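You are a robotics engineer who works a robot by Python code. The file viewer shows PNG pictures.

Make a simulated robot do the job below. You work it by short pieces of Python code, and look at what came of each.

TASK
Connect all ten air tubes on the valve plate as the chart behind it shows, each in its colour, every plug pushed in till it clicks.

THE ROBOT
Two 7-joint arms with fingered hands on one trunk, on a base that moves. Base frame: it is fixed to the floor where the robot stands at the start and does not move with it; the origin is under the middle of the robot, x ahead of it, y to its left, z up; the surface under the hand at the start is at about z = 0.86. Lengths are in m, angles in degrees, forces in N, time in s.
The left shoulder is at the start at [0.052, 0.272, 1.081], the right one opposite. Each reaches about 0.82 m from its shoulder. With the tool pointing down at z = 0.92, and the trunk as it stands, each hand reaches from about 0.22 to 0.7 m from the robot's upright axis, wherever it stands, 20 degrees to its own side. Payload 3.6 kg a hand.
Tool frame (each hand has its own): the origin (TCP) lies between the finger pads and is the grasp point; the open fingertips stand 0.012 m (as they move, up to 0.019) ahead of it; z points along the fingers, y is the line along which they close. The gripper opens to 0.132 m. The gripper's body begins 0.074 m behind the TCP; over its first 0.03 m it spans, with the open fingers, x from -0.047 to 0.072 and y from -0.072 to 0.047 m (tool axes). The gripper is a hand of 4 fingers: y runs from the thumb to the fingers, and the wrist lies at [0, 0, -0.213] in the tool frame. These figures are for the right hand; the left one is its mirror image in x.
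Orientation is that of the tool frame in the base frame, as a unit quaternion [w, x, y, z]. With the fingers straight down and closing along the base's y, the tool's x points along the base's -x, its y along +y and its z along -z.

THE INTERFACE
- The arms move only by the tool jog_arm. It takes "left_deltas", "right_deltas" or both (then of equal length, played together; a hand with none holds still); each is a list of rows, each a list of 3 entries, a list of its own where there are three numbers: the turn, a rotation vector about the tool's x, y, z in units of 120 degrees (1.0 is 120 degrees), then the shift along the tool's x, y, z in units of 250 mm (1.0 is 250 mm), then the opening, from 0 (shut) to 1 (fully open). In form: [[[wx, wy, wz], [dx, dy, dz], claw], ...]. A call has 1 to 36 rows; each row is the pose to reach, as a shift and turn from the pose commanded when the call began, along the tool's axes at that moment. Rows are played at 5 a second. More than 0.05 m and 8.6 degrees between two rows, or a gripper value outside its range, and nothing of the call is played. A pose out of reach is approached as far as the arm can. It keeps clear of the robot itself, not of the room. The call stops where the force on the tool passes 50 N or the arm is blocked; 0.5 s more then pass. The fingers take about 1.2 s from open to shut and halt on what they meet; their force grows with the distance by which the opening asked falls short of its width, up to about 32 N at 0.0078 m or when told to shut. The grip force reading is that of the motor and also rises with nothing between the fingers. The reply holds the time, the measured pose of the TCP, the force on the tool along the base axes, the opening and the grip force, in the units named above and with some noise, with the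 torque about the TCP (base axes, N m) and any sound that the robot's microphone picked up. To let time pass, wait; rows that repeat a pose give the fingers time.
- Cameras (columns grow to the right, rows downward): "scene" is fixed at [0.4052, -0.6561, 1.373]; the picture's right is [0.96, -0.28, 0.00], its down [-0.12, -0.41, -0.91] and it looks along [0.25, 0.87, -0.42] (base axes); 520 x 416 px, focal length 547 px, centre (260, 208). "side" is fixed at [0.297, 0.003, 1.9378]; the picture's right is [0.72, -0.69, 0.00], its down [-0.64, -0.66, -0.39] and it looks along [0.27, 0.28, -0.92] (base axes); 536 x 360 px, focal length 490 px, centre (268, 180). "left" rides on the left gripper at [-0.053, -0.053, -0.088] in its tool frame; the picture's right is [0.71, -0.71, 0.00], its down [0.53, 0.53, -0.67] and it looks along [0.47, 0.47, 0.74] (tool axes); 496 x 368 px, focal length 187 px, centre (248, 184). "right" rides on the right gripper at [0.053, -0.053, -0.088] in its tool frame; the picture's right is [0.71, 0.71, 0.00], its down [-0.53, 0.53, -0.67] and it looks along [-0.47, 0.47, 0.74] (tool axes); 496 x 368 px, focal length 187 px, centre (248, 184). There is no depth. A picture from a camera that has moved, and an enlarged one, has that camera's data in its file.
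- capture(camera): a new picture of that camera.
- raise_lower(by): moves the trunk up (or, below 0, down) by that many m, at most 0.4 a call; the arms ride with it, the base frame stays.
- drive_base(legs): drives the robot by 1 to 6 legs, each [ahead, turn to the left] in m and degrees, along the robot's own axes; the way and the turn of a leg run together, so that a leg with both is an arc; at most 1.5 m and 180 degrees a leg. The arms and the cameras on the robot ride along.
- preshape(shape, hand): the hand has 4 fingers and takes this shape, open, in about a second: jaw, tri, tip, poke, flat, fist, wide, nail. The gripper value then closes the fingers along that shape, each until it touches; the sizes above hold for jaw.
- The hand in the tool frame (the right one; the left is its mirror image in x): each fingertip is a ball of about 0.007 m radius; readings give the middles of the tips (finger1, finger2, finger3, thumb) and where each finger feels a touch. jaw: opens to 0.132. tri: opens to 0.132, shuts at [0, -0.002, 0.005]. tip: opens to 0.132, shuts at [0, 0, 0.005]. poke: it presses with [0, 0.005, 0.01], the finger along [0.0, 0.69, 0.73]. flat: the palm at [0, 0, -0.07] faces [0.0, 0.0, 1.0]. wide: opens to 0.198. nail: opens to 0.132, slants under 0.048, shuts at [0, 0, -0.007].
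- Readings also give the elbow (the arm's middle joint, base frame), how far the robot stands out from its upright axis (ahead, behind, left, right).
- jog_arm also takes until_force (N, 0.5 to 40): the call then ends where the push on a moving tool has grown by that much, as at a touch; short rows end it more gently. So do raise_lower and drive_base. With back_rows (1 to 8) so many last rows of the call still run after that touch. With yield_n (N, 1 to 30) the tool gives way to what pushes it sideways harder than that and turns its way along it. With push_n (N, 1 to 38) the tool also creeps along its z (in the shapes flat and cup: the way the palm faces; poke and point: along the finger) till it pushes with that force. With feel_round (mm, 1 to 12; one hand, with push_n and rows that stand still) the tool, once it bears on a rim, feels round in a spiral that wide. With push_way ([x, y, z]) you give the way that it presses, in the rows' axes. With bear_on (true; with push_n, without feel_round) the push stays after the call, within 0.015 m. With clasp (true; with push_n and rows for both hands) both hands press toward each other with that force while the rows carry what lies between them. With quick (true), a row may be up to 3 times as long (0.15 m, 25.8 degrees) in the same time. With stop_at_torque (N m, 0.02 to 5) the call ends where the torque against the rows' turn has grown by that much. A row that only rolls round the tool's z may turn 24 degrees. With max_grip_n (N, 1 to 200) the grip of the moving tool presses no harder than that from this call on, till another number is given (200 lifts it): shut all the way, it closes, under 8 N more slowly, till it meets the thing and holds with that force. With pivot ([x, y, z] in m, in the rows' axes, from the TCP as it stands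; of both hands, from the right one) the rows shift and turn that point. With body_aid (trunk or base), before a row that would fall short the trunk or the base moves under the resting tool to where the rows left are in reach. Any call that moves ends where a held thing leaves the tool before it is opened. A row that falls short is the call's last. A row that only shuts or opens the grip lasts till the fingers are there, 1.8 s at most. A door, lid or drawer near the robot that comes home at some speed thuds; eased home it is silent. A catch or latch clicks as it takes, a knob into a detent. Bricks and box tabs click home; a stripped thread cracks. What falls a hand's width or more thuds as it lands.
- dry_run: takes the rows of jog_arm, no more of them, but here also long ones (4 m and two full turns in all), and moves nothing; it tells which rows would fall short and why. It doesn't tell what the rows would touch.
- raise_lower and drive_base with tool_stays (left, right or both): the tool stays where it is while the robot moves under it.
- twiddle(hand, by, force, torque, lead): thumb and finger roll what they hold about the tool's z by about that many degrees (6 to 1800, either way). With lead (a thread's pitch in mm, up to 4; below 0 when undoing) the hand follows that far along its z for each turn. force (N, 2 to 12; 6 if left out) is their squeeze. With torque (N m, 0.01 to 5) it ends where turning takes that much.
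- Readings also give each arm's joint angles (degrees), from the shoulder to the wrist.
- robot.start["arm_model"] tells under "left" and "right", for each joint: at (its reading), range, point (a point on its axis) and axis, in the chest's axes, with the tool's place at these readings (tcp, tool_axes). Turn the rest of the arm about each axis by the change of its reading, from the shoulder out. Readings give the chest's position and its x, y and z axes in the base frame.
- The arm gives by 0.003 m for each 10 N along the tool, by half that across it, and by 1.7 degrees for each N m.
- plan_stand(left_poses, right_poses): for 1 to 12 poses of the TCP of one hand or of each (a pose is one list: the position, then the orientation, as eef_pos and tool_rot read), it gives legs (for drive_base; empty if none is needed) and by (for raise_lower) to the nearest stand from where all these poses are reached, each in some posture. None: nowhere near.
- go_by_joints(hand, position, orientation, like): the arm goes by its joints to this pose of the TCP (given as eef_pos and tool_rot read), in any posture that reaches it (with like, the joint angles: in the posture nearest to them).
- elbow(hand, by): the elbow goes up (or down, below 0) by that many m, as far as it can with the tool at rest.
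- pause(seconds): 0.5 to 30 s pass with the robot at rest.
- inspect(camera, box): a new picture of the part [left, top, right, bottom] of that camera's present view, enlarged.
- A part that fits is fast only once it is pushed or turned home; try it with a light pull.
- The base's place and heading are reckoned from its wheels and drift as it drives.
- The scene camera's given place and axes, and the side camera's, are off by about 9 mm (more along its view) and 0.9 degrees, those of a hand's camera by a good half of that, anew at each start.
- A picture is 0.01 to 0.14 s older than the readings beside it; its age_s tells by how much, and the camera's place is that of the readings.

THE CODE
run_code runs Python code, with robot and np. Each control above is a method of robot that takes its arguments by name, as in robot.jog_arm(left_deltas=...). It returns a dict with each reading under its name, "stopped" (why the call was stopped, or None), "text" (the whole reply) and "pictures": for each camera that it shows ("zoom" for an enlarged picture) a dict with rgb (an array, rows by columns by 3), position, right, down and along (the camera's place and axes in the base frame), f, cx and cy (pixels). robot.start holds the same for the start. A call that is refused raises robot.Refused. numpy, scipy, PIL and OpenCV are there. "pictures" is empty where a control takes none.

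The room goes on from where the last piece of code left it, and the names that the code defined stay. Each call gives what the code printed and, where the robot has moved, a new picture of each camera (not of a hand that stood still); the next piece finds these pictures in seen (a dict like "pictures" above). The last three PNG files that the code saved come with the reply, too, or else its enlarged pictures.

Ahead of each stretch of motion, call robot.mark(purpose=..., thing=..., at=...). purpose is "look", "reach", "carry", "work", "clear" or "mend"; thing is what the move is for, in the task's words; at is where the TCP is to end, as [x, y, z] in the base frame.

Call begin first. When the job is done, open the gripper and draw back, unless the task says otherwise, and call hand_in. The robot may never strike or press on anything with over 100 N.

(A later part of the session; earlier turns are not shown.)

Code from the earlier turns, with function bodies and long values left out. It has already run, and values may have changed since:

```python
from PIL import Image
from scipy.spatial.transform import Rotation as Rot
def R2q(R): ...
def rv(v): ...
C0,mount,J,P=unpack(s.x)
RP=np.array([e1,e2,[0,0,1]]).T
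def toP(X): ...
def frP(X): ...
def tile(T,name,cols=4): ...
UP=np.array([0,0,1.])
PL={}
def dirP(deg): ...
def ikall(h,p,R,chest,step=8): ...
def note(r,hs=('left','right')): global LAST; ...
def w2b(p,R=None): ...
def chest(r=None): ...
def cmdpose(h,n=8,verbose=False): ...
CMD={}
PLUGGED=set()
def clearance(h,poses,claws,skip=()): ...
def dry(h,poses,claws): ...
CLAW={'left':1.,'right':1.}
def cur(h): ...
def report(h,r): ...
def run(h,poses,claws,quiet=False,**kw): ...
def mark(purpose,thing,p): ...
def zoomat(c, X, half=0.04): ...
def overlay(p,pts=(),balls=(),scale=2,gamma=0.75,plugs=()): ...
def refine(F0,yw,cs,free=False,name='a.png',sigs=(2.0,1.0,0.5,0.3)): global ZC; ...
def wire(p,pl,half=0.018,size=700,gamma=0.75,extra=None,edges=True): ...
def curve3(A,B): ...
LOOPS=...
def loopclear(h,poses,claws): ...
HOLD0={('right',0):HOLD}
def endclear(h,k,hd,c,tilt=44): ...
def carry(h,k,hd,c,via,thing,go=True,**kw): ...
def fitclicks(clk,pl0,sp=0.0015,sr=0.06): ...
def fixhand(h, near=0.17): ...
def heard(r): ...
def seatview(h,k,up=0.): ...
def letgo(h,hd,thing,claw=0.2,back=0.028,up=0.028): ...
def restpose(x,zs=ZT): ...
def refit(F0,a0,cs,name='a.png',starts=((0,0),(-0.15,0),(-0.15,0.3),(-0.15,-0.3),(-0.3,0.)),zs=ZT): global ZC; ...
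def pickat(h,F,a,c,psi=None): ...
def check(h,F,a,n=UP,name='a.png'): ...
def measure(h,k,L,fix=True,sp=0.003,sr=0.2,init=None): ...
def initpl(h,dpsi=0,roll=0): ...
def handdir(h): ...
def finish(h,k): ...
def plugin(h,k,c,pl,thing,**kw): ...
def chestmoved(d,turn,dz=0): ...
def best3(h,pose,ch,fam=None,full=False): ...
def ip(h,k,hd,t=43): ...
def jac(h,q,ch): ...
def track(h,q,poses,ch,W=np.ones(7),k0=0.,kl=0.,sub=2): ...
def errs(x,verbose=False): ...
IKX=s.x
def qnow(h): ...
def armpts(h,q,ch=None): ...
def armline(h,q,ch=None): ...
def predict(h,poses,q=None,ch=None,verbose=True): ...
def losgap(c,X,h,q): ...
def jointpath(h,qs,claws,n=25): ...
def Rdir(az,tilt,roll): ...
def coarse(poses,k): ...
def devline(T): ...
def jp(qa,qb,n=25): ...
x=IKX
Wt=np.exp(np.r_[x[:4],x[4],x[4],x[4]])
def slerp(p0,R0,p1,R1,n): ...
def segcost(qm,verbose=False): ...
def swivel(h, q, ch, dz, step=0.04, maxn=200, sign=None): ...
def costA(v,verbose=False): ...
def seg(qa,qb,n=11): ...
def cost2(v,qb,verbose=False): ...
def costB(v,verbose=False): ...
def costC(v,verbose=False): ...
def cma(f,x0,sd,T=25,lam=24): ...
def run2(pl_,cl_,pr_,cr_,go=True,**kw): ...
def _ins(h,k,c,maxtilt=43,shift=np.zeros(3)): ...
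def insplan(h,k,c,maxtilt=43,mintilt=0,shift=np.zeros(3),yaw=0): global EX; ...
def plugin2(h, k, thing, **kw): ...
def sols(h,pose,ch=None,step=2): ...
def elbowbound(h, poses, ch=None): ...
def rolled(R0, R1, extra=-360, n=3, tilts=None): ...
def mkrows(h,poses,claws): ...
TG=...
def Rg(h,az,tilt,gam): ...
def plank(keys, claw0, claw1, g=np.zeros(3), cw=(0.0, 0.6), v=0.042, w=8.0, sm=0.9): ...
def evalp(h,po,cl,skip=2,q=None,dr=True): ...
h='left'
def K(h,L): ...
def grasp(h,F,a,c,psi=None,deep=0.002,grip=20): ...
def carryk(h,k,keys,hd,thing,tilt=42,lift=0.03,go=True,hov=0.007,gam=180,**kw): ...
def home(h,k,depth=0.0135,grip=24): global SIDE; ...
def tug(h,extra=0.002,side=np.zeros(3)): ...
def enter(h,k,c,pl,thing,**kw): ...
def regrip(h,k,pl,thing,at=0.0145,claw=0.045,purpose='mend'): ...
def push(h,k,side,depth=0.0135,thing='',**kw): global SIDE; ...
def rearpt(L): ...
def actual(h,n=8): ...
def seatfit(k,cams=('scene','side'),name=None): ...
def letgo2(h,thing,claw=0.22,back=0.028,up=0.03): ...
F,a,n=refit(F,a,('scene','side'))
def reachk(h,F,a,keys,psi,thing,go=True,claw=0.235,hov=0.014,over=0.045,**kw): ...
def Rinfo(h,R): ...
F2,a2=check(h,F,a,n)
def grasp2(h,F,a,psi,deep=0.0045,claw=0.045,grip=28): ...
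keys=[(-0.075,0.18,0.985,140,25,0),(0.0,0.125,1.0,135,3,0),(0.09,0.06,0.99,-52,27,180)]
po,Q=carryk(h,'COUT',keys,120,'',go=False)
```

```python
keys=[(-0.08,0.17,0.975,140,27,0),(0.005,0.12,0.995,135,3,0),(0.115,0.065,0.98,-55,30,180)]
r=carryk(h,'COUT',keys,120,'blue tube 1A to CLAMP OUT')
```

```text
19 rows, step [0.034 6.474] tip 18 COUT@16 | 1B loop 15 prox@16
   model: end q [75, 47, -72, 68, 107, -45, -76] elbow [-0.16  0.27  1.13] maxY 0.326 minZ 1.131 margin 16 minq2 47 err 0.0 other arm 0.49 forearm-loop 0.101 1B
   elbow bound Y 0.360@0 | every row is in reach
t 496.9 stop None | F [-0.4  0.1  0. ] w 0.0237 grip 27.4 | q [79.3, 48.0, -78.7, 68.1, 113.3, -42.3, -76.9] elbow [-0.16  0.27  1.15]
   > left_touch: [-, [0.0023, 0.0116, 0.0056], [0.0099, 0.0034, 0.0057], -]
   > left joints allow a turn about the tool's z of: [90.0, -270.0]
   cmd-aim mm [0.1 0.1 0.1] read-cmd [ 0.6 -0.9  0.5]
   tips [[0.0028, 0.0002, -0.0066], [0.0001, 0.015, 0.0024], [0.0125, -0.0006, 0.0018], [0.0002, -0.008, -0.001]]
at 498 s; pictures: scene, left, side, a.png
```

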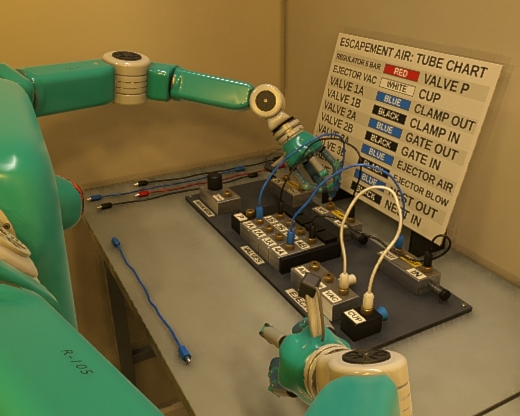

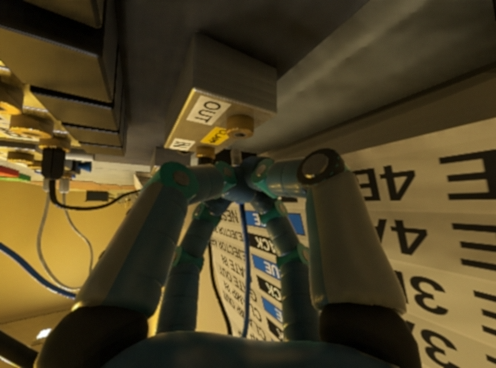

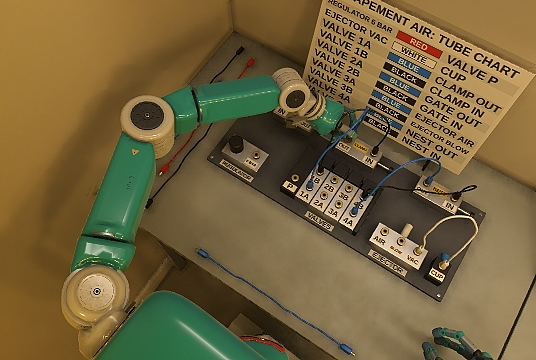

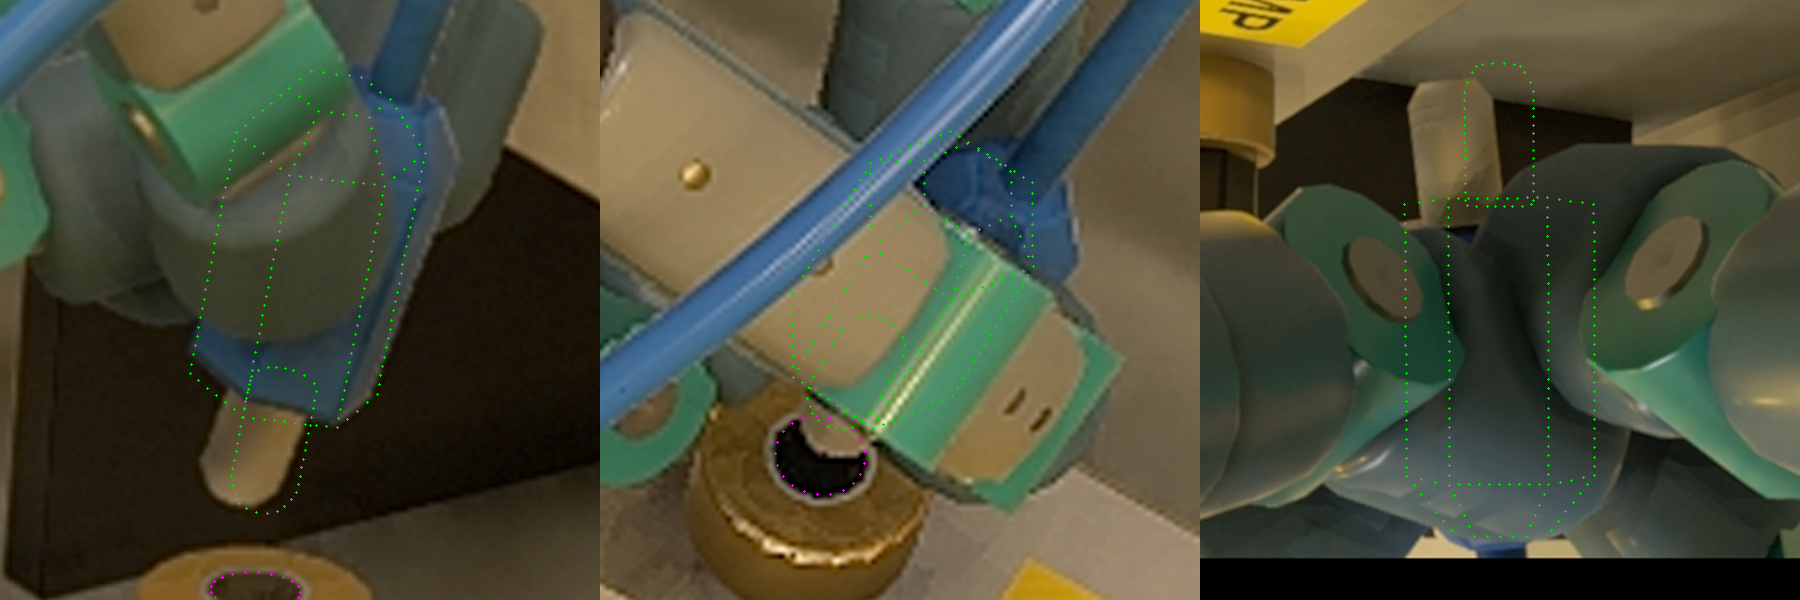

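```python
pl2=measure(h,'COUT',[('tip',(240,497)),('pinsil',(201,455)),('pinsil',(303,425)),('front',(191,347)),('front',(240,398)),('front',(338,421)),('sh',(458,158)),('rearc',(392,90)),('rearc',(1028,180)),('pinsil',(830,457)),('tip',(1448,88)),('pinsil',(1409,112)),('pinsil',(1493,110)),('pinsil',(1423,210)),('pinsil',(1501,185))])
```

```text
ports ['COUT'] shift [ 0.4 -0.   0.6] [-0.5 -0.4  0.3] res px 0.1
res [-0.1 -1.   0.9  0.4 -0.1  0.4  0.1  0.2 -0.4  0.3  0.2  0.5 -0.  -0.3
 -0.2 -0.1  0.2  0.   0.3  0.5  0.6  0.4  0.5] tip sd mm [0.2 0.2 0.2]
tip - port mm [-3.1 -1.1  9. ] axis [-0.225  0.176 -0.958]
at 501 s; pictures: a.png
```

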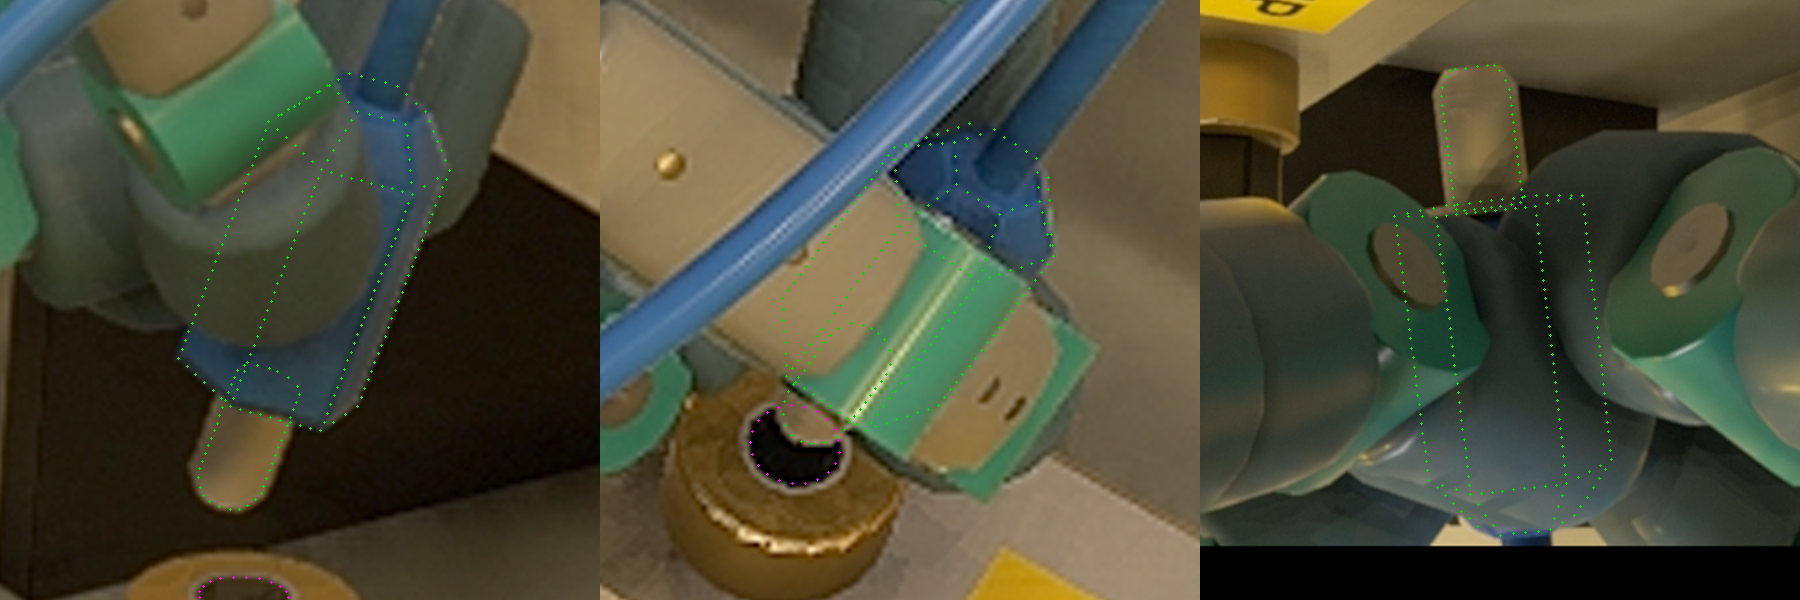

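```python
r=enter(h,'COUT',0,pl2,'blue tube plug into CLAMP OUT',maxtilt=44); seatview(h,'COUT',0.0045); print('F toward hand',np.array(r[h+'_wrist_force'])@handdir(h))
```

```text
lever 0.0239 hand tilt 57.7 left to the hole 13.7
10 seated: tip 3 COUT@10, dip 6 block@10, pip 6 block@10, mid 10 block@10 | every row is in reach
t 504.8 stop None | F [ 2.1 -3.   3.7] w 0.0236 grip 29.0 | q [77.5, 49.8, -80.7, 72.8, 108.5, -34.7, -76.1] elbow [-0.17  0.29  1.15]
   > left_touch: [-, [0.0031, 0.0118, 0.0077], [0.0099, 0.0023, 0.0078], -]
   > left joints allow a turn about the tool's z of: [90.0, -280.0]
   cmd-aim mm [-0.  0. -0.] read-cmd [ 1.  -3.4  2.7]
F toward hand -3.679652326363158
at 506 s; pictures: scene, left, side, a.png
```

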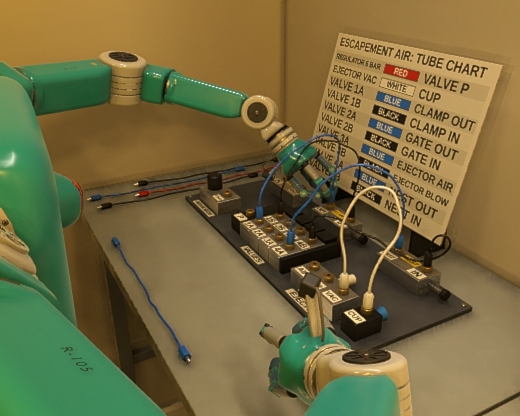

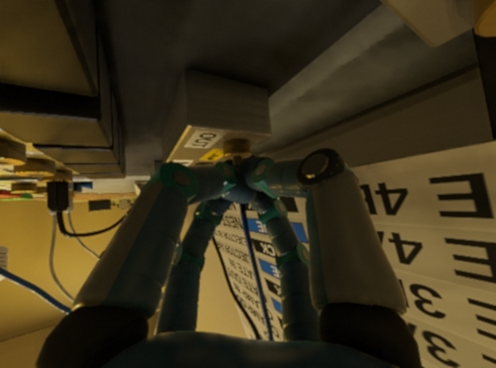

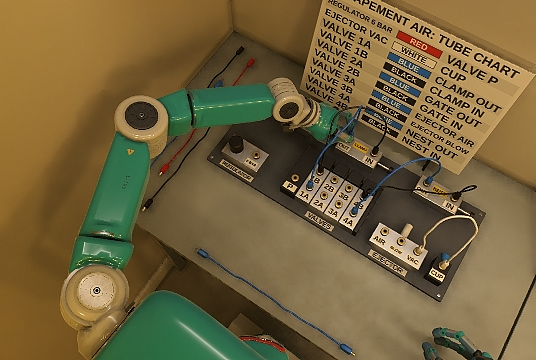

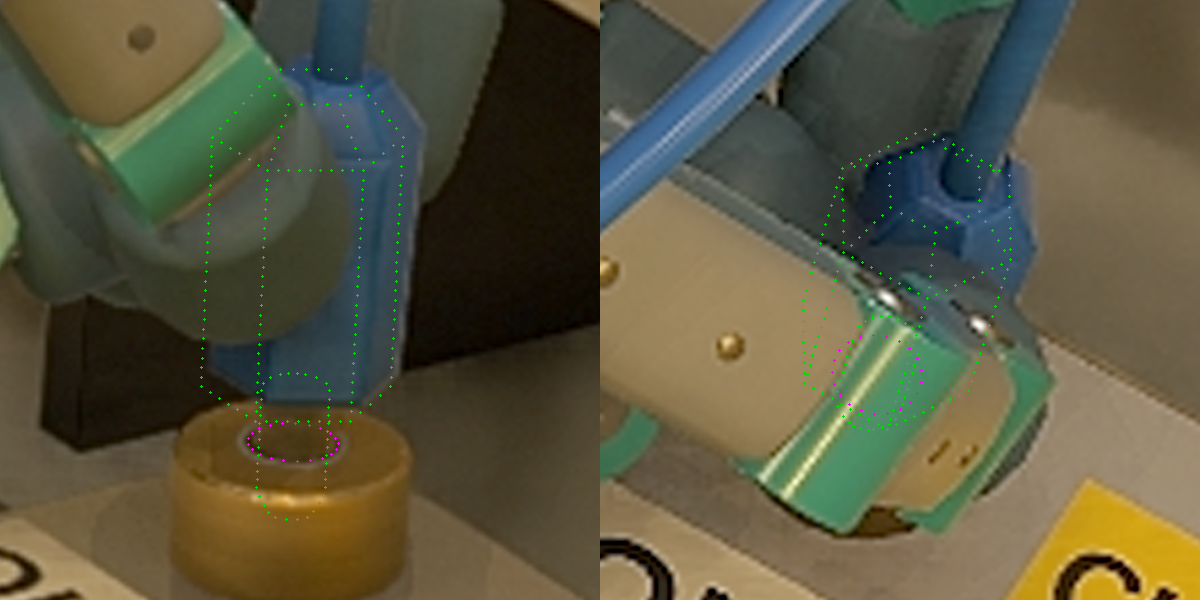

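```python
CLAW[h]=0
r=push(h,'COUT',0.0013*handdir(h),0.0135,'blue tube plug into CLAMP OUT',max_grip_n=200); seatview(h,'COUT'); print('F toward hand',np.array(r[h+'_wrist_force'])@handdir(h))
```

```text
t 508.8 stop None | F [-3.2  7.3  1.7] w 0.0022 grip 0.1 | q [76.0, 50.0, -80.7, 72.8, 107.9, -34.2, -76.7] elbow [-0.17  0.29  1.14]
   > left_touch: [-, -, -, [-0.0022, -0.0059, 0.0074]]
   > left joints allow a turn about the tool's z of: [90.0, -280.0]
   > heard: snap
   cmd-aim mm [ 0.1 -0.1 -0.1] read-cmd [-2.   5.4  1. ]
   tips [[0.0073, 0.0004, -0.0046], [-0.0005, 0.0067, 0.0017], [0.0134, -0.0005, 0.0053], [-0.0002, -0.0076, 0.0038]]
F toward hand 7.801280573397465
at 509 s; pictures: scene, left, side, a.png
```

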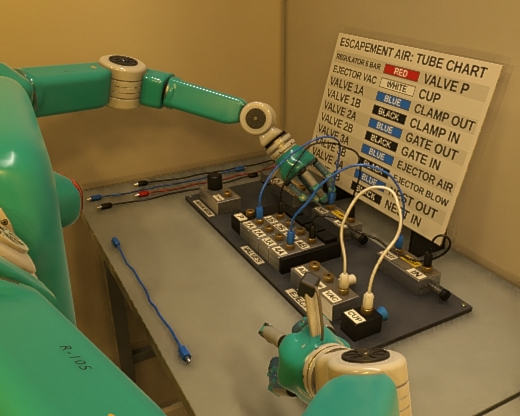

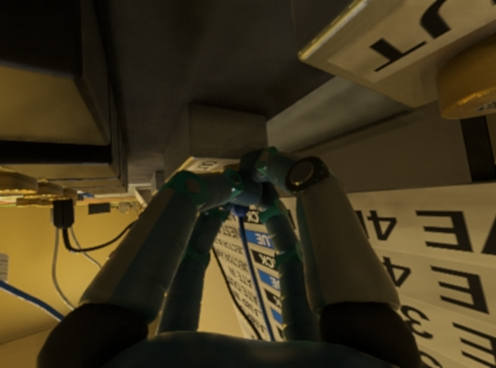

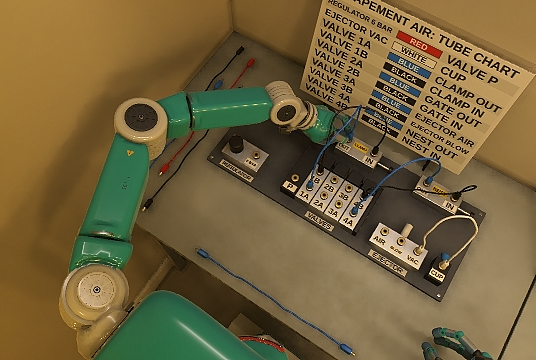

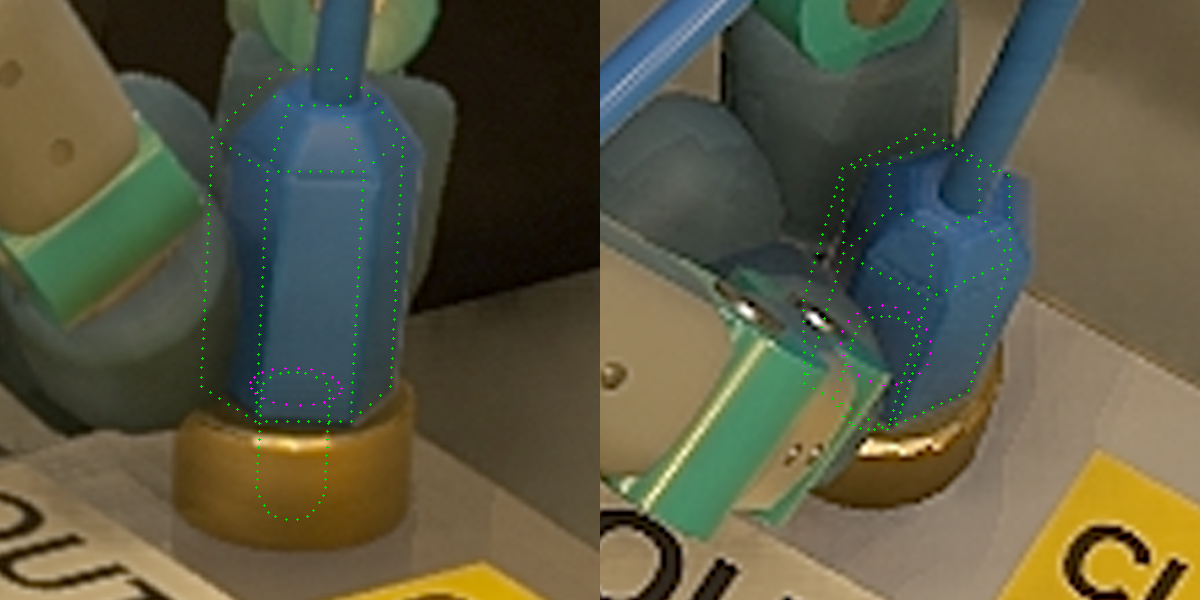

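```python
p,R=cur(h); hd=handdir(h)
po=[(p+a_*hd+b_*UP,R) for a_,b_ in((0.005,0.002),(0.011,0.007),(0.018,0.017),(0.025,0.03),(0.03,0.04))]; cl=[0,0.08,0.18,0.22,0.22]
mark('clear','blue tube plug in CLAMP OUT',po[-1][0]); r=run(h,po,cl); seatfit('COUT',('scene','side','left'),'c.png'); PLUGGED.add('COUT')
T_={'L4f47':pickat(h,*PL['L4f'],0,47),'L4f52':pickat(h,*PL['L4f'],0,52),'L2f':pickat(h,*PL['L2f'],0,50),'L3f':pickat(h,*PL['L3f'],0,45),'2B':ip(h,'2B',200),'GIN':ip(h,'GIN',170),'GOUT':ip(h,'GOUT',150),'free':pickat(h,frP([-0.14,0.18,0.866]),dirP(135),0,48),'BLOW':ip(h,'BLOW',155),'3B':ip(h,'3B',165),'2A':ip(h,'2A',190)}
for dz in(0,0.1,0.14,0.18,0.22):
    c_=chestmoved(0,0,dz); print(dz,' '.join('%s:%d/%.3f'%(k,best3(h,v,c_),elbowbound(h,[v],c_)[0,0]) for k,v in T_.items()))
```

```text
t 510.3 stop None | F [ 0.1 -0.   0.1] w 0.0281 grip 0.1 | q [78.7, 57.2, -81.1, 80.7, 108.9, -35.7, -74.3] elbow [-0.19  0.32  1.16]
   > left joints allow a turn about the tool's z of: [100.0, -280.0]
   cmd-aim mm [-0.3  0.2  0.3] read-cmd [0.9 0.6 0.7]
COUT height mm 0.81 lean deg [ 1.2 -4.1] off [-0.39 -0.15] score 0.40
0 L4f47:18/0.396 L4f52:23/0.388 L2f:27/0.406 L3f:45/0.327 2B:35/0.195 GIN:46/0.364 GOUT:57/0.345 free:26/0.313 BLOW:43/0.124 3B:34/0.249 2A:28/0.224
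0.1 L4f47:43/0.371 L4f52:44/0.364 L2f:50/0.382 L3f:15/0.242 2B:36/0.187 GIN:61/0.345 GOUT:66/0.326 free:27/0.292 BLOW:37/0.120 3B:43/0.240 2A:34/0.221
0.14 L4f47:45/0.355 L4f52:45/0.348 L2f:49/0.365 L3f:-1/0.235 2B:37/0.180 GIN:66/0.333 GOUT:70/0.313 free:28/0.279 BLOW:34/0.116 3B:48/0.233 2A:34/0.217
0.18 L4f47:45/0.333 L4f52:46/0.325 L2f:46/0.341 L3f:-1/0.235 2B:39/0.171 GIN:69/0.318 GOUT:63/0.296 free:30/0.262 BLOW:32/0.108 3B:53/0.224 2A:37/0.211
0.22 L4f47:40/0.300 L4f52:35/0.289 L2f:32/0.302 L3f:-1/0.235 2B:40/0.158 GIN:60/0.298 GOUT:54/0.273 free:32/0.241 BLOW:28/0.097 3B:49/0.211 2A:40/0.201
at 510 s; pictures: scene, left, side, c.png
```

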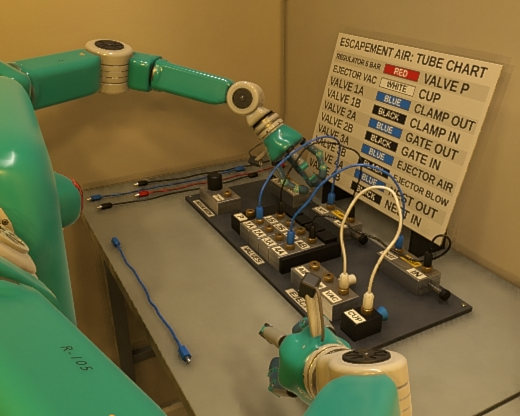

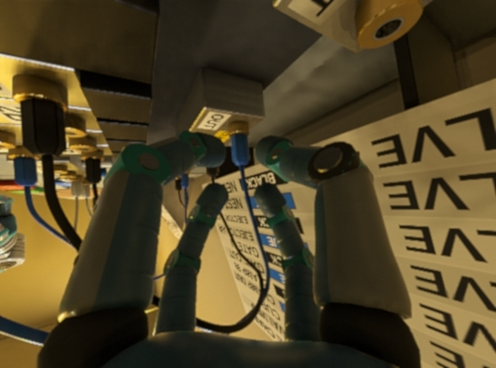

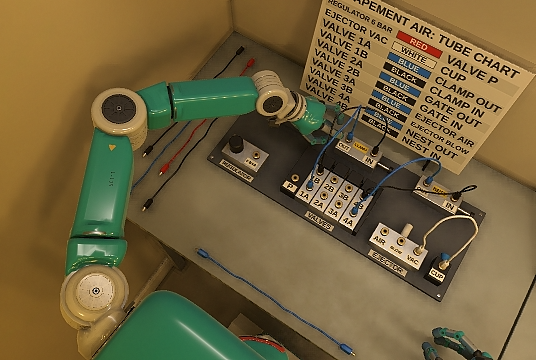

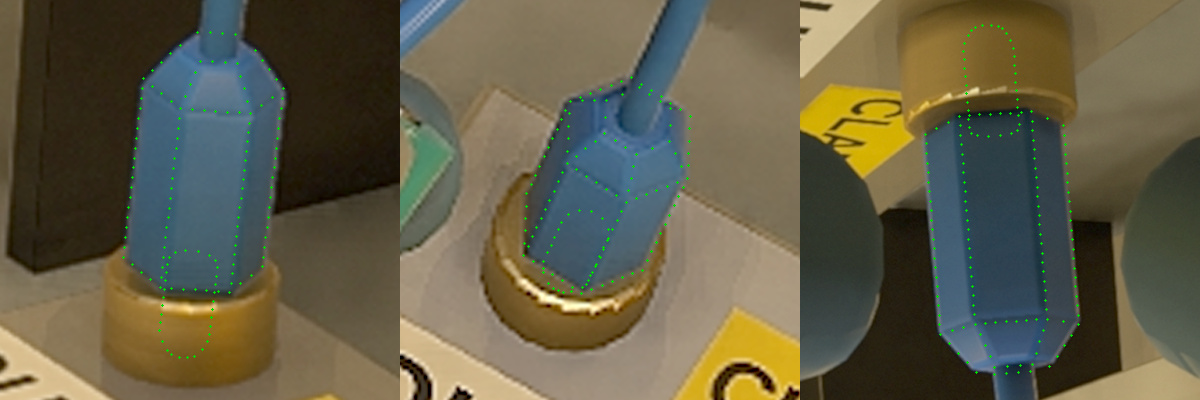

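```python
def losgap2(c,X,h,q,ch):
    o=C0[c]['position']; d=X-o; L=armline(h,q,ch)[:16]; t=np.clip((L-o)@d/(d@d),0,1); return np.linalg.norm(o+t[:,None]*d-L,axis=1).min()
TG['2B']=P['2B']
def ride(h,dz,q=None,stay=True):
    q=qnow(h) if q is None else q
    if stay:
        for d in np.linspace(0,dz,10)[1:]: q=track(h,q,[w2b(*cur(h))],chestmoved(0,0,d),Wt,abs(x[5]),abs(x[6]))[0][0]
    return q
x=IKX
for dz in(0.18,):
  c_=chestmoved(0,0,dz)
  for e in(0,-0.05,-0.1,-0.15):
    q=qnow('right')
    if e: Qs,Es=swivel('right',q,chest(),e,0.05); q=Qs[-1]; e0=Es[-1].round(2)
    else: e0=''
    q1=ride('right',dz,q); print(e,e0,np.degrees(q).round(),'->',np.degrees(q1).round(),toP(armpts('right',q1,c_)[1]).round(2),{k:round(float(losgap2('scene',X,'right',q1,c_)),2) for k,X in TG.items()})
LOOPS['1A']=curve3([(259,206),(260,194),(268,176),(283,157),(302,143),(322,136),(337,140),(343,155),(338,178),(332,197)],[(310,180),(315,168),(325,152),(337,135),(348,120),(357,110),(361,110),(359,118),(353,128)])
print(toP(LOOPS['1A'])[::3].round(3).tolist())
```

```text
0  [ 42.  89. -64. 121. 155. -35.  41.] -> [ 25.  65. -62.  96. 146. -38.  26.] [-0.4  -0.68  1.2 ] {'1A': 0.09, 'REG': 0.09, '3B': 0.1, 'BLOW': 0.09, 'COUT': 0.11, 'GIN': 0.11, 'fl': 0.06, '2B': 0.1}
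-0.05 [-0.43 -0.72  1.1 ] [ 21.  81. -37. 120. 137. -42.  57.] -> [ 17.  61. -50.  95. 134. -43.  35.] [-0.42 -0.68  1.17] {'1A': 0.12, 'REG': 0.11, '3B': 0.13, 'BLOW': 0.1, 'COUT': 0.14, 'GIN': 0.14, 'fl': 0.08, '2B': 0.13}
-0.1 [-0.44 -0.71  1.05] [ 12.  73. -23. 119. 125. -50.  67.] -> [ 13.  58. -42.  95. 126. -47.  39.] [-0.43 -0.67  1.15] {'1A': 0.14, 'REG': 0.13, '3B': 0.14, 'BLOW': 0.1, 'COUT': 0.16, 'GIN': 0.16, 'fl': 0.1, '2B': 0.14}
-0.15 [-0.45 -0.69  1.  ] [  8.  62. -12. 119. 115. -60.  74.] -> [  8.  52. -31.  95. 116. -54.  45.] [-0.45 -0.65  1.13] {'1A': 0.15, 'REG': 0.15, '3B': 0.15, 'BLOW': 0.1, 'COUT': 0.16, 'GIN': 0.18, 'fl': 0.11, '2B': 0.15}
[[0.002, 0.004, 0.933], [0.008, 0.001, 0.969], [0.025, -0.001, 0.999], [0.046, -0.004, 1.024], [0.075, -0.008, 1.042], [0.109, -0.011, 1.053], [0.146, -0.014, 1.05], [0.17, -0.017, 1.021], [0.171, -0.017, 0.985], [0.165, -0.013, 0.947]]
at 510 s; pictures: none, as the robot has not moved
```

```python
FL,aL=refine(PL['L4f'][0],np.arctan2(PL['L4f'][1][1],PL['L4f'][1][0]),('side',),sigs=(0.8,0.3),name='a.png')
c_=chestmoved(0,0,0.18); p,R=cur(h); st=(p+0.18*UP,R); print(Rinfo(h,R),toP(p).round(3)); ppL=pickat(h,FL,aL,0,48)
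print(loopclear(h,[(p+d*UP,R) for d in np.linspace(0,0.18,10)],[0.22]*10),clearance(h,[(p+d*UP,R) for d in np.linspace(0,0.18,10)],[0.22]*10))
for keys in ([(0.145,0.12,1.09,-35,30,130),(0.17,0.24,0.98,-8,30,45)],[(0.15,0.12,1.08,-30,22,130),(0.175,0.24,0.965,0,28,40)]):
    po,cl=plank([st]+K(h,keys)+[(ppL[0]+0.04*UP,ppL[1]),(ppL[0]+0.014*UP,ppL[1])],0.22,0.235)
    print(len(po),clearance(h,po,cl),loopclear(h,po,cl)); Q=predict(h,po,qnow(h),c_); eb=elbowbound(h,po,c_)[:,0]; print(eb[::2].round(3)); print(np.degrees(Q[::4]).round())
```

```text
front [0.1516 0.2732 0.8662] yaw -50.7 pitch 0.0 roll 0.0 score 0.21
[-55.  44. 187.] [0.133 0.024 0.95 ]
1B loop 8 pip@2, 1A loop 5 dip@4 clear
30 wrist -19 wall@29, tip 14 table@29, dip 16 table@29 loops clear
   model: end q [65, 11, -60, -52, 145, -83, 16] elbow [-0.17  0.11  1.2 ] maxY 0.321 minZ 1.194 margin -54 minq2 11 err 125.0 other arm 0.49 forearm-loop 0.243 1A
[0.319 0.325 0.329 0.33  0.329 0.329 0.334 0.337 0.339 0.338 0.335 0.33
 0.327 0.314 0.271]
[[  79.   58.  -82.   81.  108.  -35.  -70.]
 [  85.   60.  -94.   83.  104.  -31.  -35.]
 [  88.   59. -101.   79.  105.  -34.   -5.]
 [  88.   59. -106.   76.  106.  -31.   23.]
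 [  88.   58. -114.   74.  106.  -23.   54.]
 [  87.   55. -120.   68.  108.  -19.   83.]
 [  76.   54. -109.   57.  118.  -24.   92.]
 [  59.   27.  -65.  -14.  142.  -69.   32.]]
32 wrist -19 wall@31, tip 14 table@31, dip 16 table@31 loops clear
   model: end q [67, 9, -58, -57, 144, -85, 13] elbow [-0.16  0.09  1.21] maxY 0.314 minZ 1.196 margin -59 minq2 9 err 140.3 other arm 0.48 forearm-loop 0.228 1A
[0.318 0.321 0.32  0.317 0.31  0.302 0.305 0.311 0.316 0.319 0.319 0.316
 0.311 0.313 0.31  0.271]
[[  79.   57.  -83.   81.  108.  -35.  -70.]
 [  87.   58.  -96.   82.  102.  -32.  -32.]
 [  90.   55. -102.   76.  104.  -39.   -4.]
 [  89.   53. -104.   69.  108.  -42.   19.]
 [  87.   54. -110.   68.  108.  -33.   49.]
 [  87.   52. -117.   65.  107.  -26.   80.]
 [  84.   49. -122.   59.  109.  -23.  109.]
 [  57.   50.  -76.   38.  127.  -39.   68.]]
at 510 s; pictures: a.png
```

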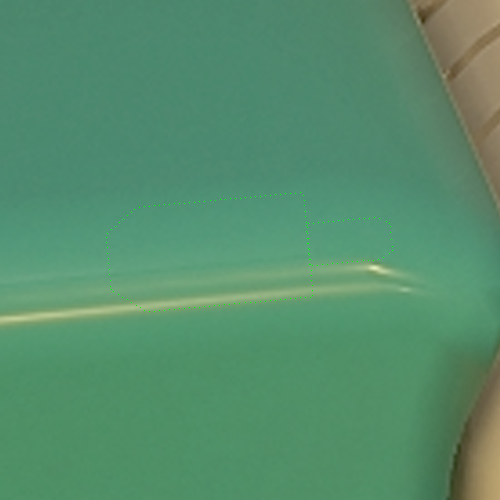

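```python
FL,aL=PL['L4f']; z=zoomat('scene',FL,0.03); tile([wire(z,(FL,aL,UP),0.03,500)],'a.png',1); ppL=pickat(h,FL,aL,0,48)
for keys in ([(0.145,0.12,1.09,-35,30,130),(0.165,0.24,0.98,-8,30,45)],[(0.15,0.12,1.08,-30,22,130),(0.165,0.245,0.965,0,30,40)]):
    po,cl=plank([st]+K(h,keys)+[(ppL[0]+0.04*UP,ppL[1]),(ppL[0]+0.014*UP,ppL[1])],0.22,0.235)
    print(len(po),clearance(h,po,cl),loopclear(h,po,cl)); Q=predict(h,po,qnow(h),c_); eb=elbowbound(h,po,c_)[:,0]; print(eb[::2].round(3)); print(np.degrees(Q[::4]).round())
```

```text
33 tip 14 table@32, dip 16 table@32, mid 19 block@32 loops clear
   model: end q [77, 45, -144, 58, 140, 12, 143] elbow [-0.17  0.28  1.29] maxY 0.318 minZ 1.289 margin -2 minq2 45 err 0.1 other arm 0.50 forearm-loop 0.243 1A
[0.319 0.325 0.329 0.33  0.329 0.329 0.335 0.339 0.341 0.341 0.338 0.334
 0.333 0.342 0.349 0.352 0.34 ]
[[  79.   58.  -82.   81.  108.  -35.  -70.]
 [  85.   60.  -94.   83.  104.  -31.  -34.]
 [  88.   59. -101.   79.  105.  -34.   -5.]
 [  88.   59. -107.   76.  106.  -30.   23.]
 [  89.   58. -115.   74.  105.  -22.   55.]
 [  88.   55. -122.   69.  107.  -18.   86.]
 [  84.   52. -124.   63.  113.  -17.  110.]
 [  85.   48. -144.   64.  123.    4.  141.]
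 [  77.   45. -144.   58.  140.   12.  143.]]
34 tip 14 table@33, dip 16 table@33, mid 19 block@33 loops clear
   model: end q [78, 42, -149, 58, 136, 14, 153] elbow [-0.16  0.27  1.29] maxY 0.314 minZ 1.292 margin -10 minq2 41 err 0.7 other arm 0.50 forearm-loop 0.232 1A
[0.318 0.321 0.32  0.317 0.31  0.302 0.306 0.315 0.322 0.327 0.329 0.329
 0.326 0.325 0.337 0.348 0.347]
[[  79.   57.  -83.   81.  108.  -35.  -70.]
 [  87.   58.  -96.   82.  102.  -32.  -32.]
 [  90.   55. -102.   76.  103.  -39.   -4.]
 [  89.   54. -104.   69.  108.  -42.   19.]
 [  88.   55. -111.   70.  107.  -31.   49.]
 [  88.   53. -120.   69.  105.  -23.   82.]
 [  87.   50. -127.   64.  105.  -18.  115.]
 [  86.   47. -141.   62.  107.   -4.  150.]
 [  82.   42. -153.   61.  135.   15.  156.]]
at 510 s; pictures: a.png
```

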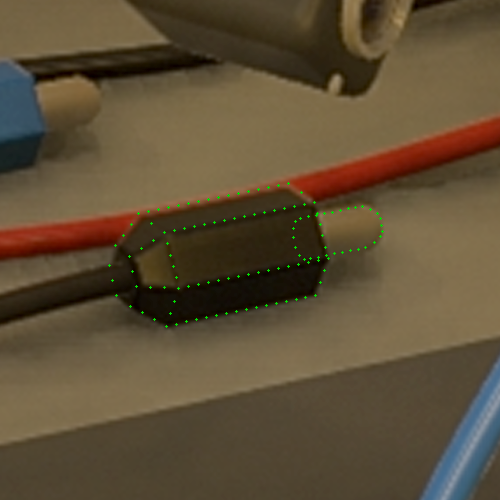

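```python
def jpath(h,qa,qb,c_,claw=0.22,n=21):
    Q=np.linspace(qa,qb,n); A=[armpts(h,q,c_) for q in Q]; poses=[a_[3] for a_ in A]; E=toP([a_[1] for a_ in A]); T=toP([p for p,R in poses]); dv,sk=devline(T)
    print('  ',clearance(h,poses,[claw]*n),'|',loopclear(h,poses,[claw]*n),'| elbow maxY %.3f minZ %.3f len %.2f dev %.2f sink %.3f'%(E[:,1].max(),E[:,2].min(),np.linalg.norm(np.diff(T,axis=0),axis=1).sum(),dv,sk),T[::4].round(2).tolist())
for up in(0.06,):
    tp=(ppL[0]+up*UP,ppL[1]); Q,E=ikall(h,*w2b(*tp),c_,8); Ep=toP(E)
    for i in np.argsort(Q[:,2]):
        if Q[i,5]<0 and -75<np.degrees(Q[i,2])<20 and Q[i,6]>0:
            print(np.degrees(Q[i]).round().astype(int).tolist(),Ep[i].round(3)); jpath(h,qnow(h),Q[i],c_)
```

```text
[42, 57, -56, 68, 49, -31, 171] [-0.264  0.364  1.21 ]
   clear | loops clear | elbow maxY 0.363 minZ 1.210 len 0.34 dev 0.03 sink 0.000 [[0.13, 0.03, 1.13], [0.15, 0.07, 1.09], [0.16, 0.12, 1.05], [0.17, 0.17, 1.02], [0.16, 0.23, 0.98], [0.14, 0.3, 0.94]]
[38, 55, -48, 68, 48, -34, 166] [-0.271  0.361  1.194]
   clear | loops clear | elbow maxY 0.359 minZ 1.194 len 0.34 dev 0.03 sink 0.000 [[0.13, 0.03, 1.13], [0.15, 0.06, 1.1], [0.16, 0.11, 1.06], [0.17, 0.17, 1.02], [0.16, 0.23, 0.98], [0.14, 0.3, 0.94]]
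[35, 52, -40, 68, 46, -37, 161] [-0.277  0.355  1.178]
   clear | loops clear | elbow maxY 0.354 minZ 1.178 len 0.34 dev 0.03 sink 0.000 [[0.13, 0.03, 1.13], [0.15, 0.06, 1.1], [0.16, 0.1, 1.06], [0.17, 0.16, 1.02], [0.16, 0.22, 0.98], [0.14, 0.3, 0.94]]
[33, 48, -32, 67, 44, -40, 156] [-0.283  0.346  1.161]
   clear | loops clear | elbow maxY 0.345 minZ 1.162 len 0.35 dev 0.04 sink 0.000 [[0.13, 0.03, 1.13], [0.15, 0.05, 1.1], [0.17, 0.09, 1.07], [0.17, 0.15, 1.03], [0.17, 0.22, 0.99], [0.14, 0.3, 0.94]]
[30, 44, -24, 67, 41, -43, 151] [-0.288  0.335  1.145]
   clear | loops clear | elbow maxY 0.334 minZ 1.145 len 0.35 dev 0.04 sink 0.000 [[0.13, 0.03, 1.13], [0.15, 0.04, 1.11], [0.17, 0.08, 1.08], [0.18, 0.13, 1.04], [0.17, 0.21, 0.99], [0.14, 0.3, 0.94]]
[29, 40, -16, 67, 38, -47, 145] [-0.291  0.321  1.129]
   clear | loops clear | elbow maxY 0.320 minZ 1.129 len 0.36 dev 0.05 sink 0.000 [[0.13, 0.03, 1.13], [0.15, 0.03, 1.11], [0.17, 0.06, 1.09], [0.18, 0.12, 1.05], [0.18, 0.2, 1.0], [0.14, 0.3, 0.94]]
[28, 35, -8, 67, 34, -50, 140] [-0.293  0.304  1.115]
   tip 17 chart@15, dip 19 chart@13 | loops clear | elbow maxY 0.314 minZ 1.115 len 0.37 dev 0.05 sink 0.000 [[0.13, 0.03, 1.13], [0.15, 0.02, 1.12], [0.17, 0.05, 1.1], [0.19, 0.11, 1.06], [0.18, 0.19, 1.01], [0.14, 0.3, 0.94]]
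[27, 30, 0, 67, 30, -52, 134] [-0.293  0.285  1.102]
   tip 12 chart@14, dip 16 chart@13 | loops clear | elbow maxY 0.314 minZ 1.102 len 0.39 dev 0.06 sink 0.000 [[0.13, 0.03, 1.13], [0.15, 0.01, 1.13], [0.18, 0.03, 1.11], [0.2, 0.09, 1.08], [0.19, 0.18, 1.03], [0.14, 0.3, 0.94]]
[28, 25, 8, 67, 26, -55, 128] [-0.291  0.264  1.092]
   tip 8 chart@14, dip 11 chart@14 | loops clear | elbow maxY 0.314 minZ 1.093 len 0.42 dev 0.07 sink 0.000 [[0.13, 0.03, 1.13], [0.15, 0.0, 1.14], [0.18, 0.02, 1.13], [0.2, 0.08, 1.1], [0.2, 0.18, 1.04], [0.14, 0.3, 0.94]]
[29, 20, 16, 67, 21, -57, 122] [-0.287  0.242  1.086]
   tip 4 chart@14, dip 8 chart@14, mid 16 chart@14 | loops clear | elbow maxY 0.314 minZ 1.086 len 0.47 dev 0.09 sink 0.000 [[0.13, 0.03, 1.13], [0.16, -0.01, 1.15], [0.19, 0.0, 1.15], [0.21, 0.07, 1.13], [0.21, 0.18, 1.06], [0.14, 0.3, 0.94]]
at 510 s; pictures: none, as the robot has not moved
```

```python
def sync(r,hs=('left','right')):
    note(r)
    for h_ in hs: CMD[h_]=cmdpose(h_); report(h_,r)
def gojoints(h,tp,q3,thing,go=True,purpose='reach',cond=lambda q:True):
    c_=chest(); Q,E=ikall(h,*w2b(*tp),c_,4); ok=[i for i in range(len(Q)) if Q[i,5]<0 and cond(np.degrees(Q[i]))]; i=min(ok,key=lambda i:abs(np.degrees(Q[i,2])-q3))
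    print(np.degrees(Q[i]).round().astype(int).tolist(),toP(E[i]).round(3)); jpath(h,qnow(h),Q[i],c_,CLAW[h])
    if not go: return
    pb,Rb=w2b(*tp); mark(purpose,thing,tp[0])
    r=robot.go_by_joints(hand=h,position=[float(v) for v in pb],orientation=[float(v) for v in R2q(Rb)],like=[float(v) for v in np.degrees(Q[i])]); sync(r,(h,)); print('   cmd-aim',((cur(h)[0]-tp[0])@RP*1000).round(1)); return r
mark('clear','blue tube plug in CLAMP OUT',cur(h)[0]+0.18*UP)
r=robot.raise_lower(by=0.18,tool_stays='right'); sync(r); print(toP(cur('left')[0]).round(3),toP(cur('right')[0]).round(3),r['chest position'],r['trunk travel left (down, up)'])
gojoints(h,(ppL[0]+0.025*UP,ppL[1]),-16,'',go=False,cond=lambda q:q[6]>0)
```

```text
t 513.5 stop None | F [-0.8 -0.4 -0.6] w 0.0278 grip 0.2 | q [58.5, 47.0, -45.3, 78.0, 84.5, -56.6, -72.1] elbow [-0.2   0.3   1.25]
t 513.5 stop None | F [-0.3 -0.3 -0.6] w 0.0293 grip 0.1 | q [27.1, 65.8, -66.5, 95.5, 150.0, -37.5, 23.7] elbow [-0.39 -0.68  1.2 ]
[0.133 0.024 1.13 ] [-0.16  -0.38   0.935] [0.1844, 0.0101, 1.3248] [-0.603, 0.073]
[29, 36, -16, 59, 38, -41, 141] [-0.288  0.303  1.12 ]
   tip 19 chart@10 | loops clear | elbow maxY 0.302 minZ 1.120 len 0.37 dev 0.05 sink 0.000 [[0.13, 0.02, 1.13], [0.16, 0.07, 1.1], [0.18, 0.12, 1.06], [0.18, 0.17, 1.01], [0.17, 0.24, 0.96], [0.14, 0.3, 0.91]]
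at 513 s; pictures: scene, left, side
```

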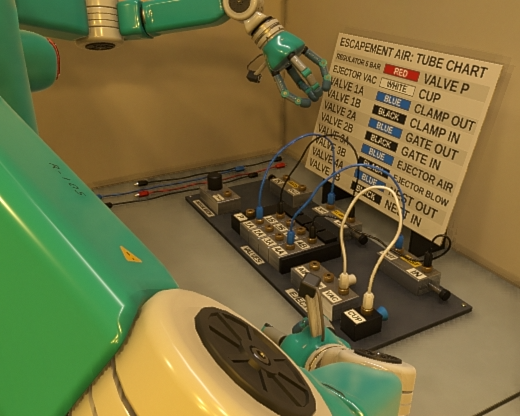

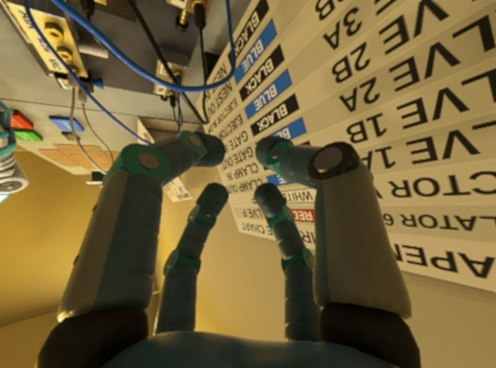

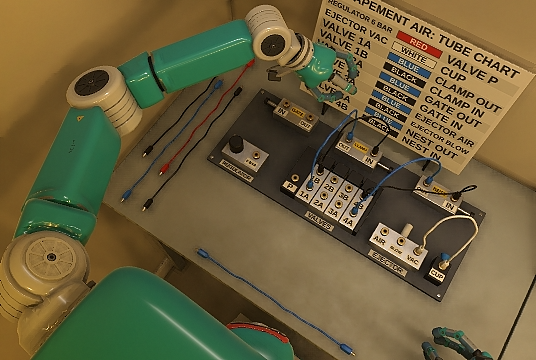

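```python
r=gojoints(h,(ppL[0]+0.025*UP,ppL[1]),-20,'black tube for VALVE 2B, first plug',cond=lambda q:q[6]>0)
F2,a2=check(h,FL,aL)
z=zoomat(h,FL-0.01*aL,0.06); Image.fromarray(overlay(z,gamma=0.55)).save('b.png')
```

```text
[29, 38, -20, 59, 39, -40, 143] [-0.286  0.31   1.126]
   clear | loops clear | elbow maxY 0.308 minZ 1.126 len 0.37 dev 0.04 sink 0.000 [[0.13, 0.02, 1.13], [0.16, 0.07, 1.1], [0.18, 0.12, 1.05], [0.18, 0.18, 1.01], [0.17, 0.24, 0.96], [0.14, 0.3, 0.91]]
t 518.1 stop None | F [-0.7 -1.  -0.3] w 0.0278 grip 0.1 | q [28.8, 36.5, -16.5, 58.7, 38.1, -41.2, 140.8] elbow [-0.29  0.3   1.12]
   cmd-aim [-0.1 -0.   0.1]
   moved mm [-1.8  1.2  0. ] deg 1.8 score 0.356
at 518 s; pictures: scene, left, side, a.png, b.png
```

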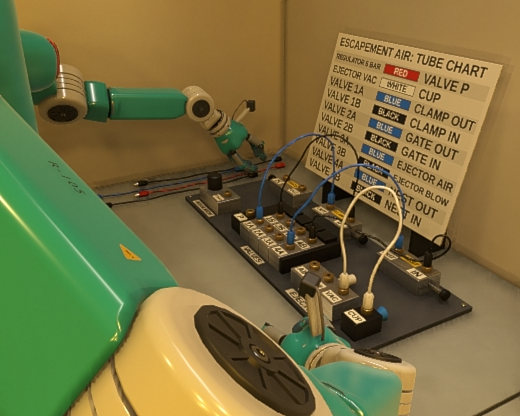

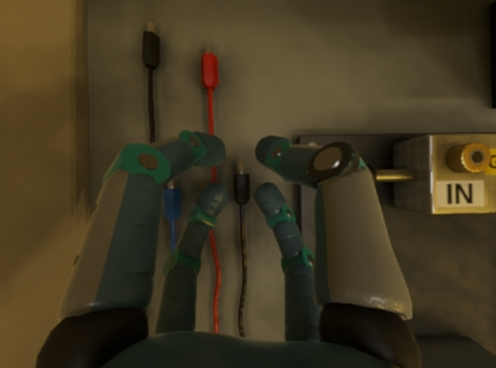

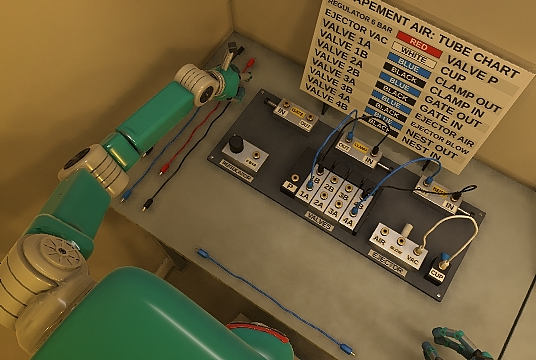

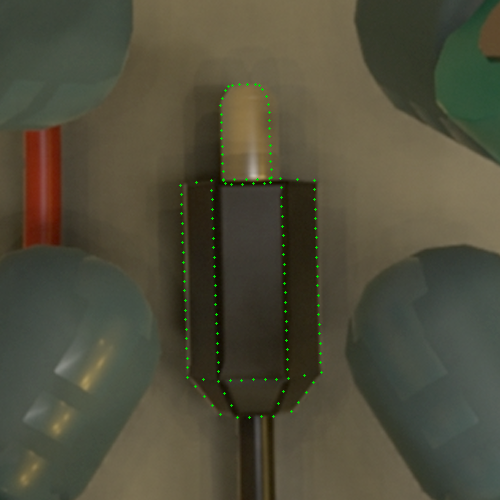

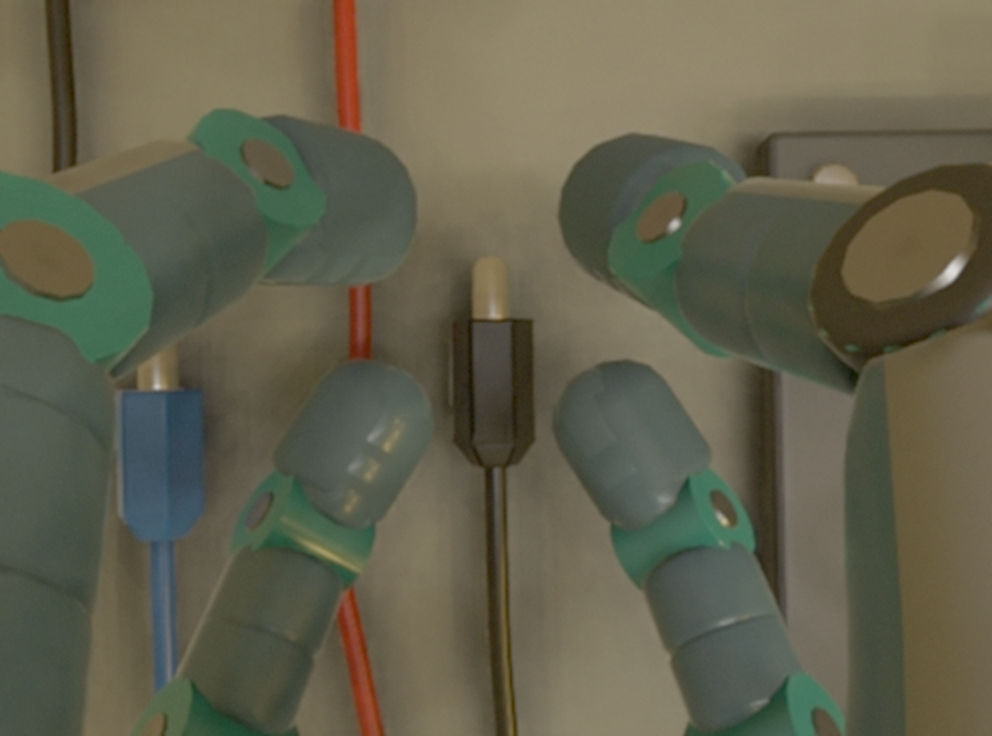

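```python
def grasp2(h,F,a,psi,deep=0.003,claw=0.045,grip=26,op=0.235):
    p,R=pickat(h,F,a,0,psi); p0,R0=cur(h); vv=Rot.from_matrix(R@R0.T).as_rotvec(); po=[]
    if np.linalg.norm(p0-p)>0.02 or np.linalg.norm(vv)>0.05: po=[(p0+(p+0.009*UP-p0)*f,rv(vv*g)@R0) for f,g in((0.2,0.3),(0.6,0.75))]
    po+=[(p+0.009*UP,R),(p+0.003*UP,R),(p-0.001*UP,R),(p-0.002*UP,R)]; cl=[op]*len(po)
    for f,c_ in((0.25,0.185),(0.55,0.14),(0.85,0.095),(1,claw),(1,claw)): po.append((p-(0.002+deep*f)*UP,R)); cl.append(c_)
    d=dry(h,po,cl); assert 'every row' in d,d
    r=run(h,po,cl,max_grip_n=grip); print('   tips',r[h+'_fingertips'])
    T=[]
    for c in('scene','side',h): z=zoomat(c,F-0.007*a,0.03); T.append(wire(z,(F,a,UP),0.03,500))
    tile(T,'a.png',3); return r
r=grasp2(h,F2,a2,54)
```

```text
t 530.5 stop None | F [-0.3  0.7  3. ] w 0.0196 grip 26.0 | q [33.7, 33.6, -17.6, 48.2, 38.9, -42.8, 138.5] elbow [-0.27  0.28  1.13]
   > left_touch: [-, [0.0045, 0.0101, 0.0094], [0.0134, 0.0029, 0.0085], -]
   > left joints allow a turn about the tool's z of: [350.0, -120.0]
   cmd-aim mm [ 0.2 -0.1 -0.2] read-cmd [ 0.1 -0.6  2.9]
   tips [[-0.0015, 0.0002, -0.0021], [0.0001, 0.012, 0.0031], [0.0151, 0.0003, 0.0024], [0.0003, -0.0065, 0.0]]
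at 532 s; pictures: scene, left, side, a.png
```

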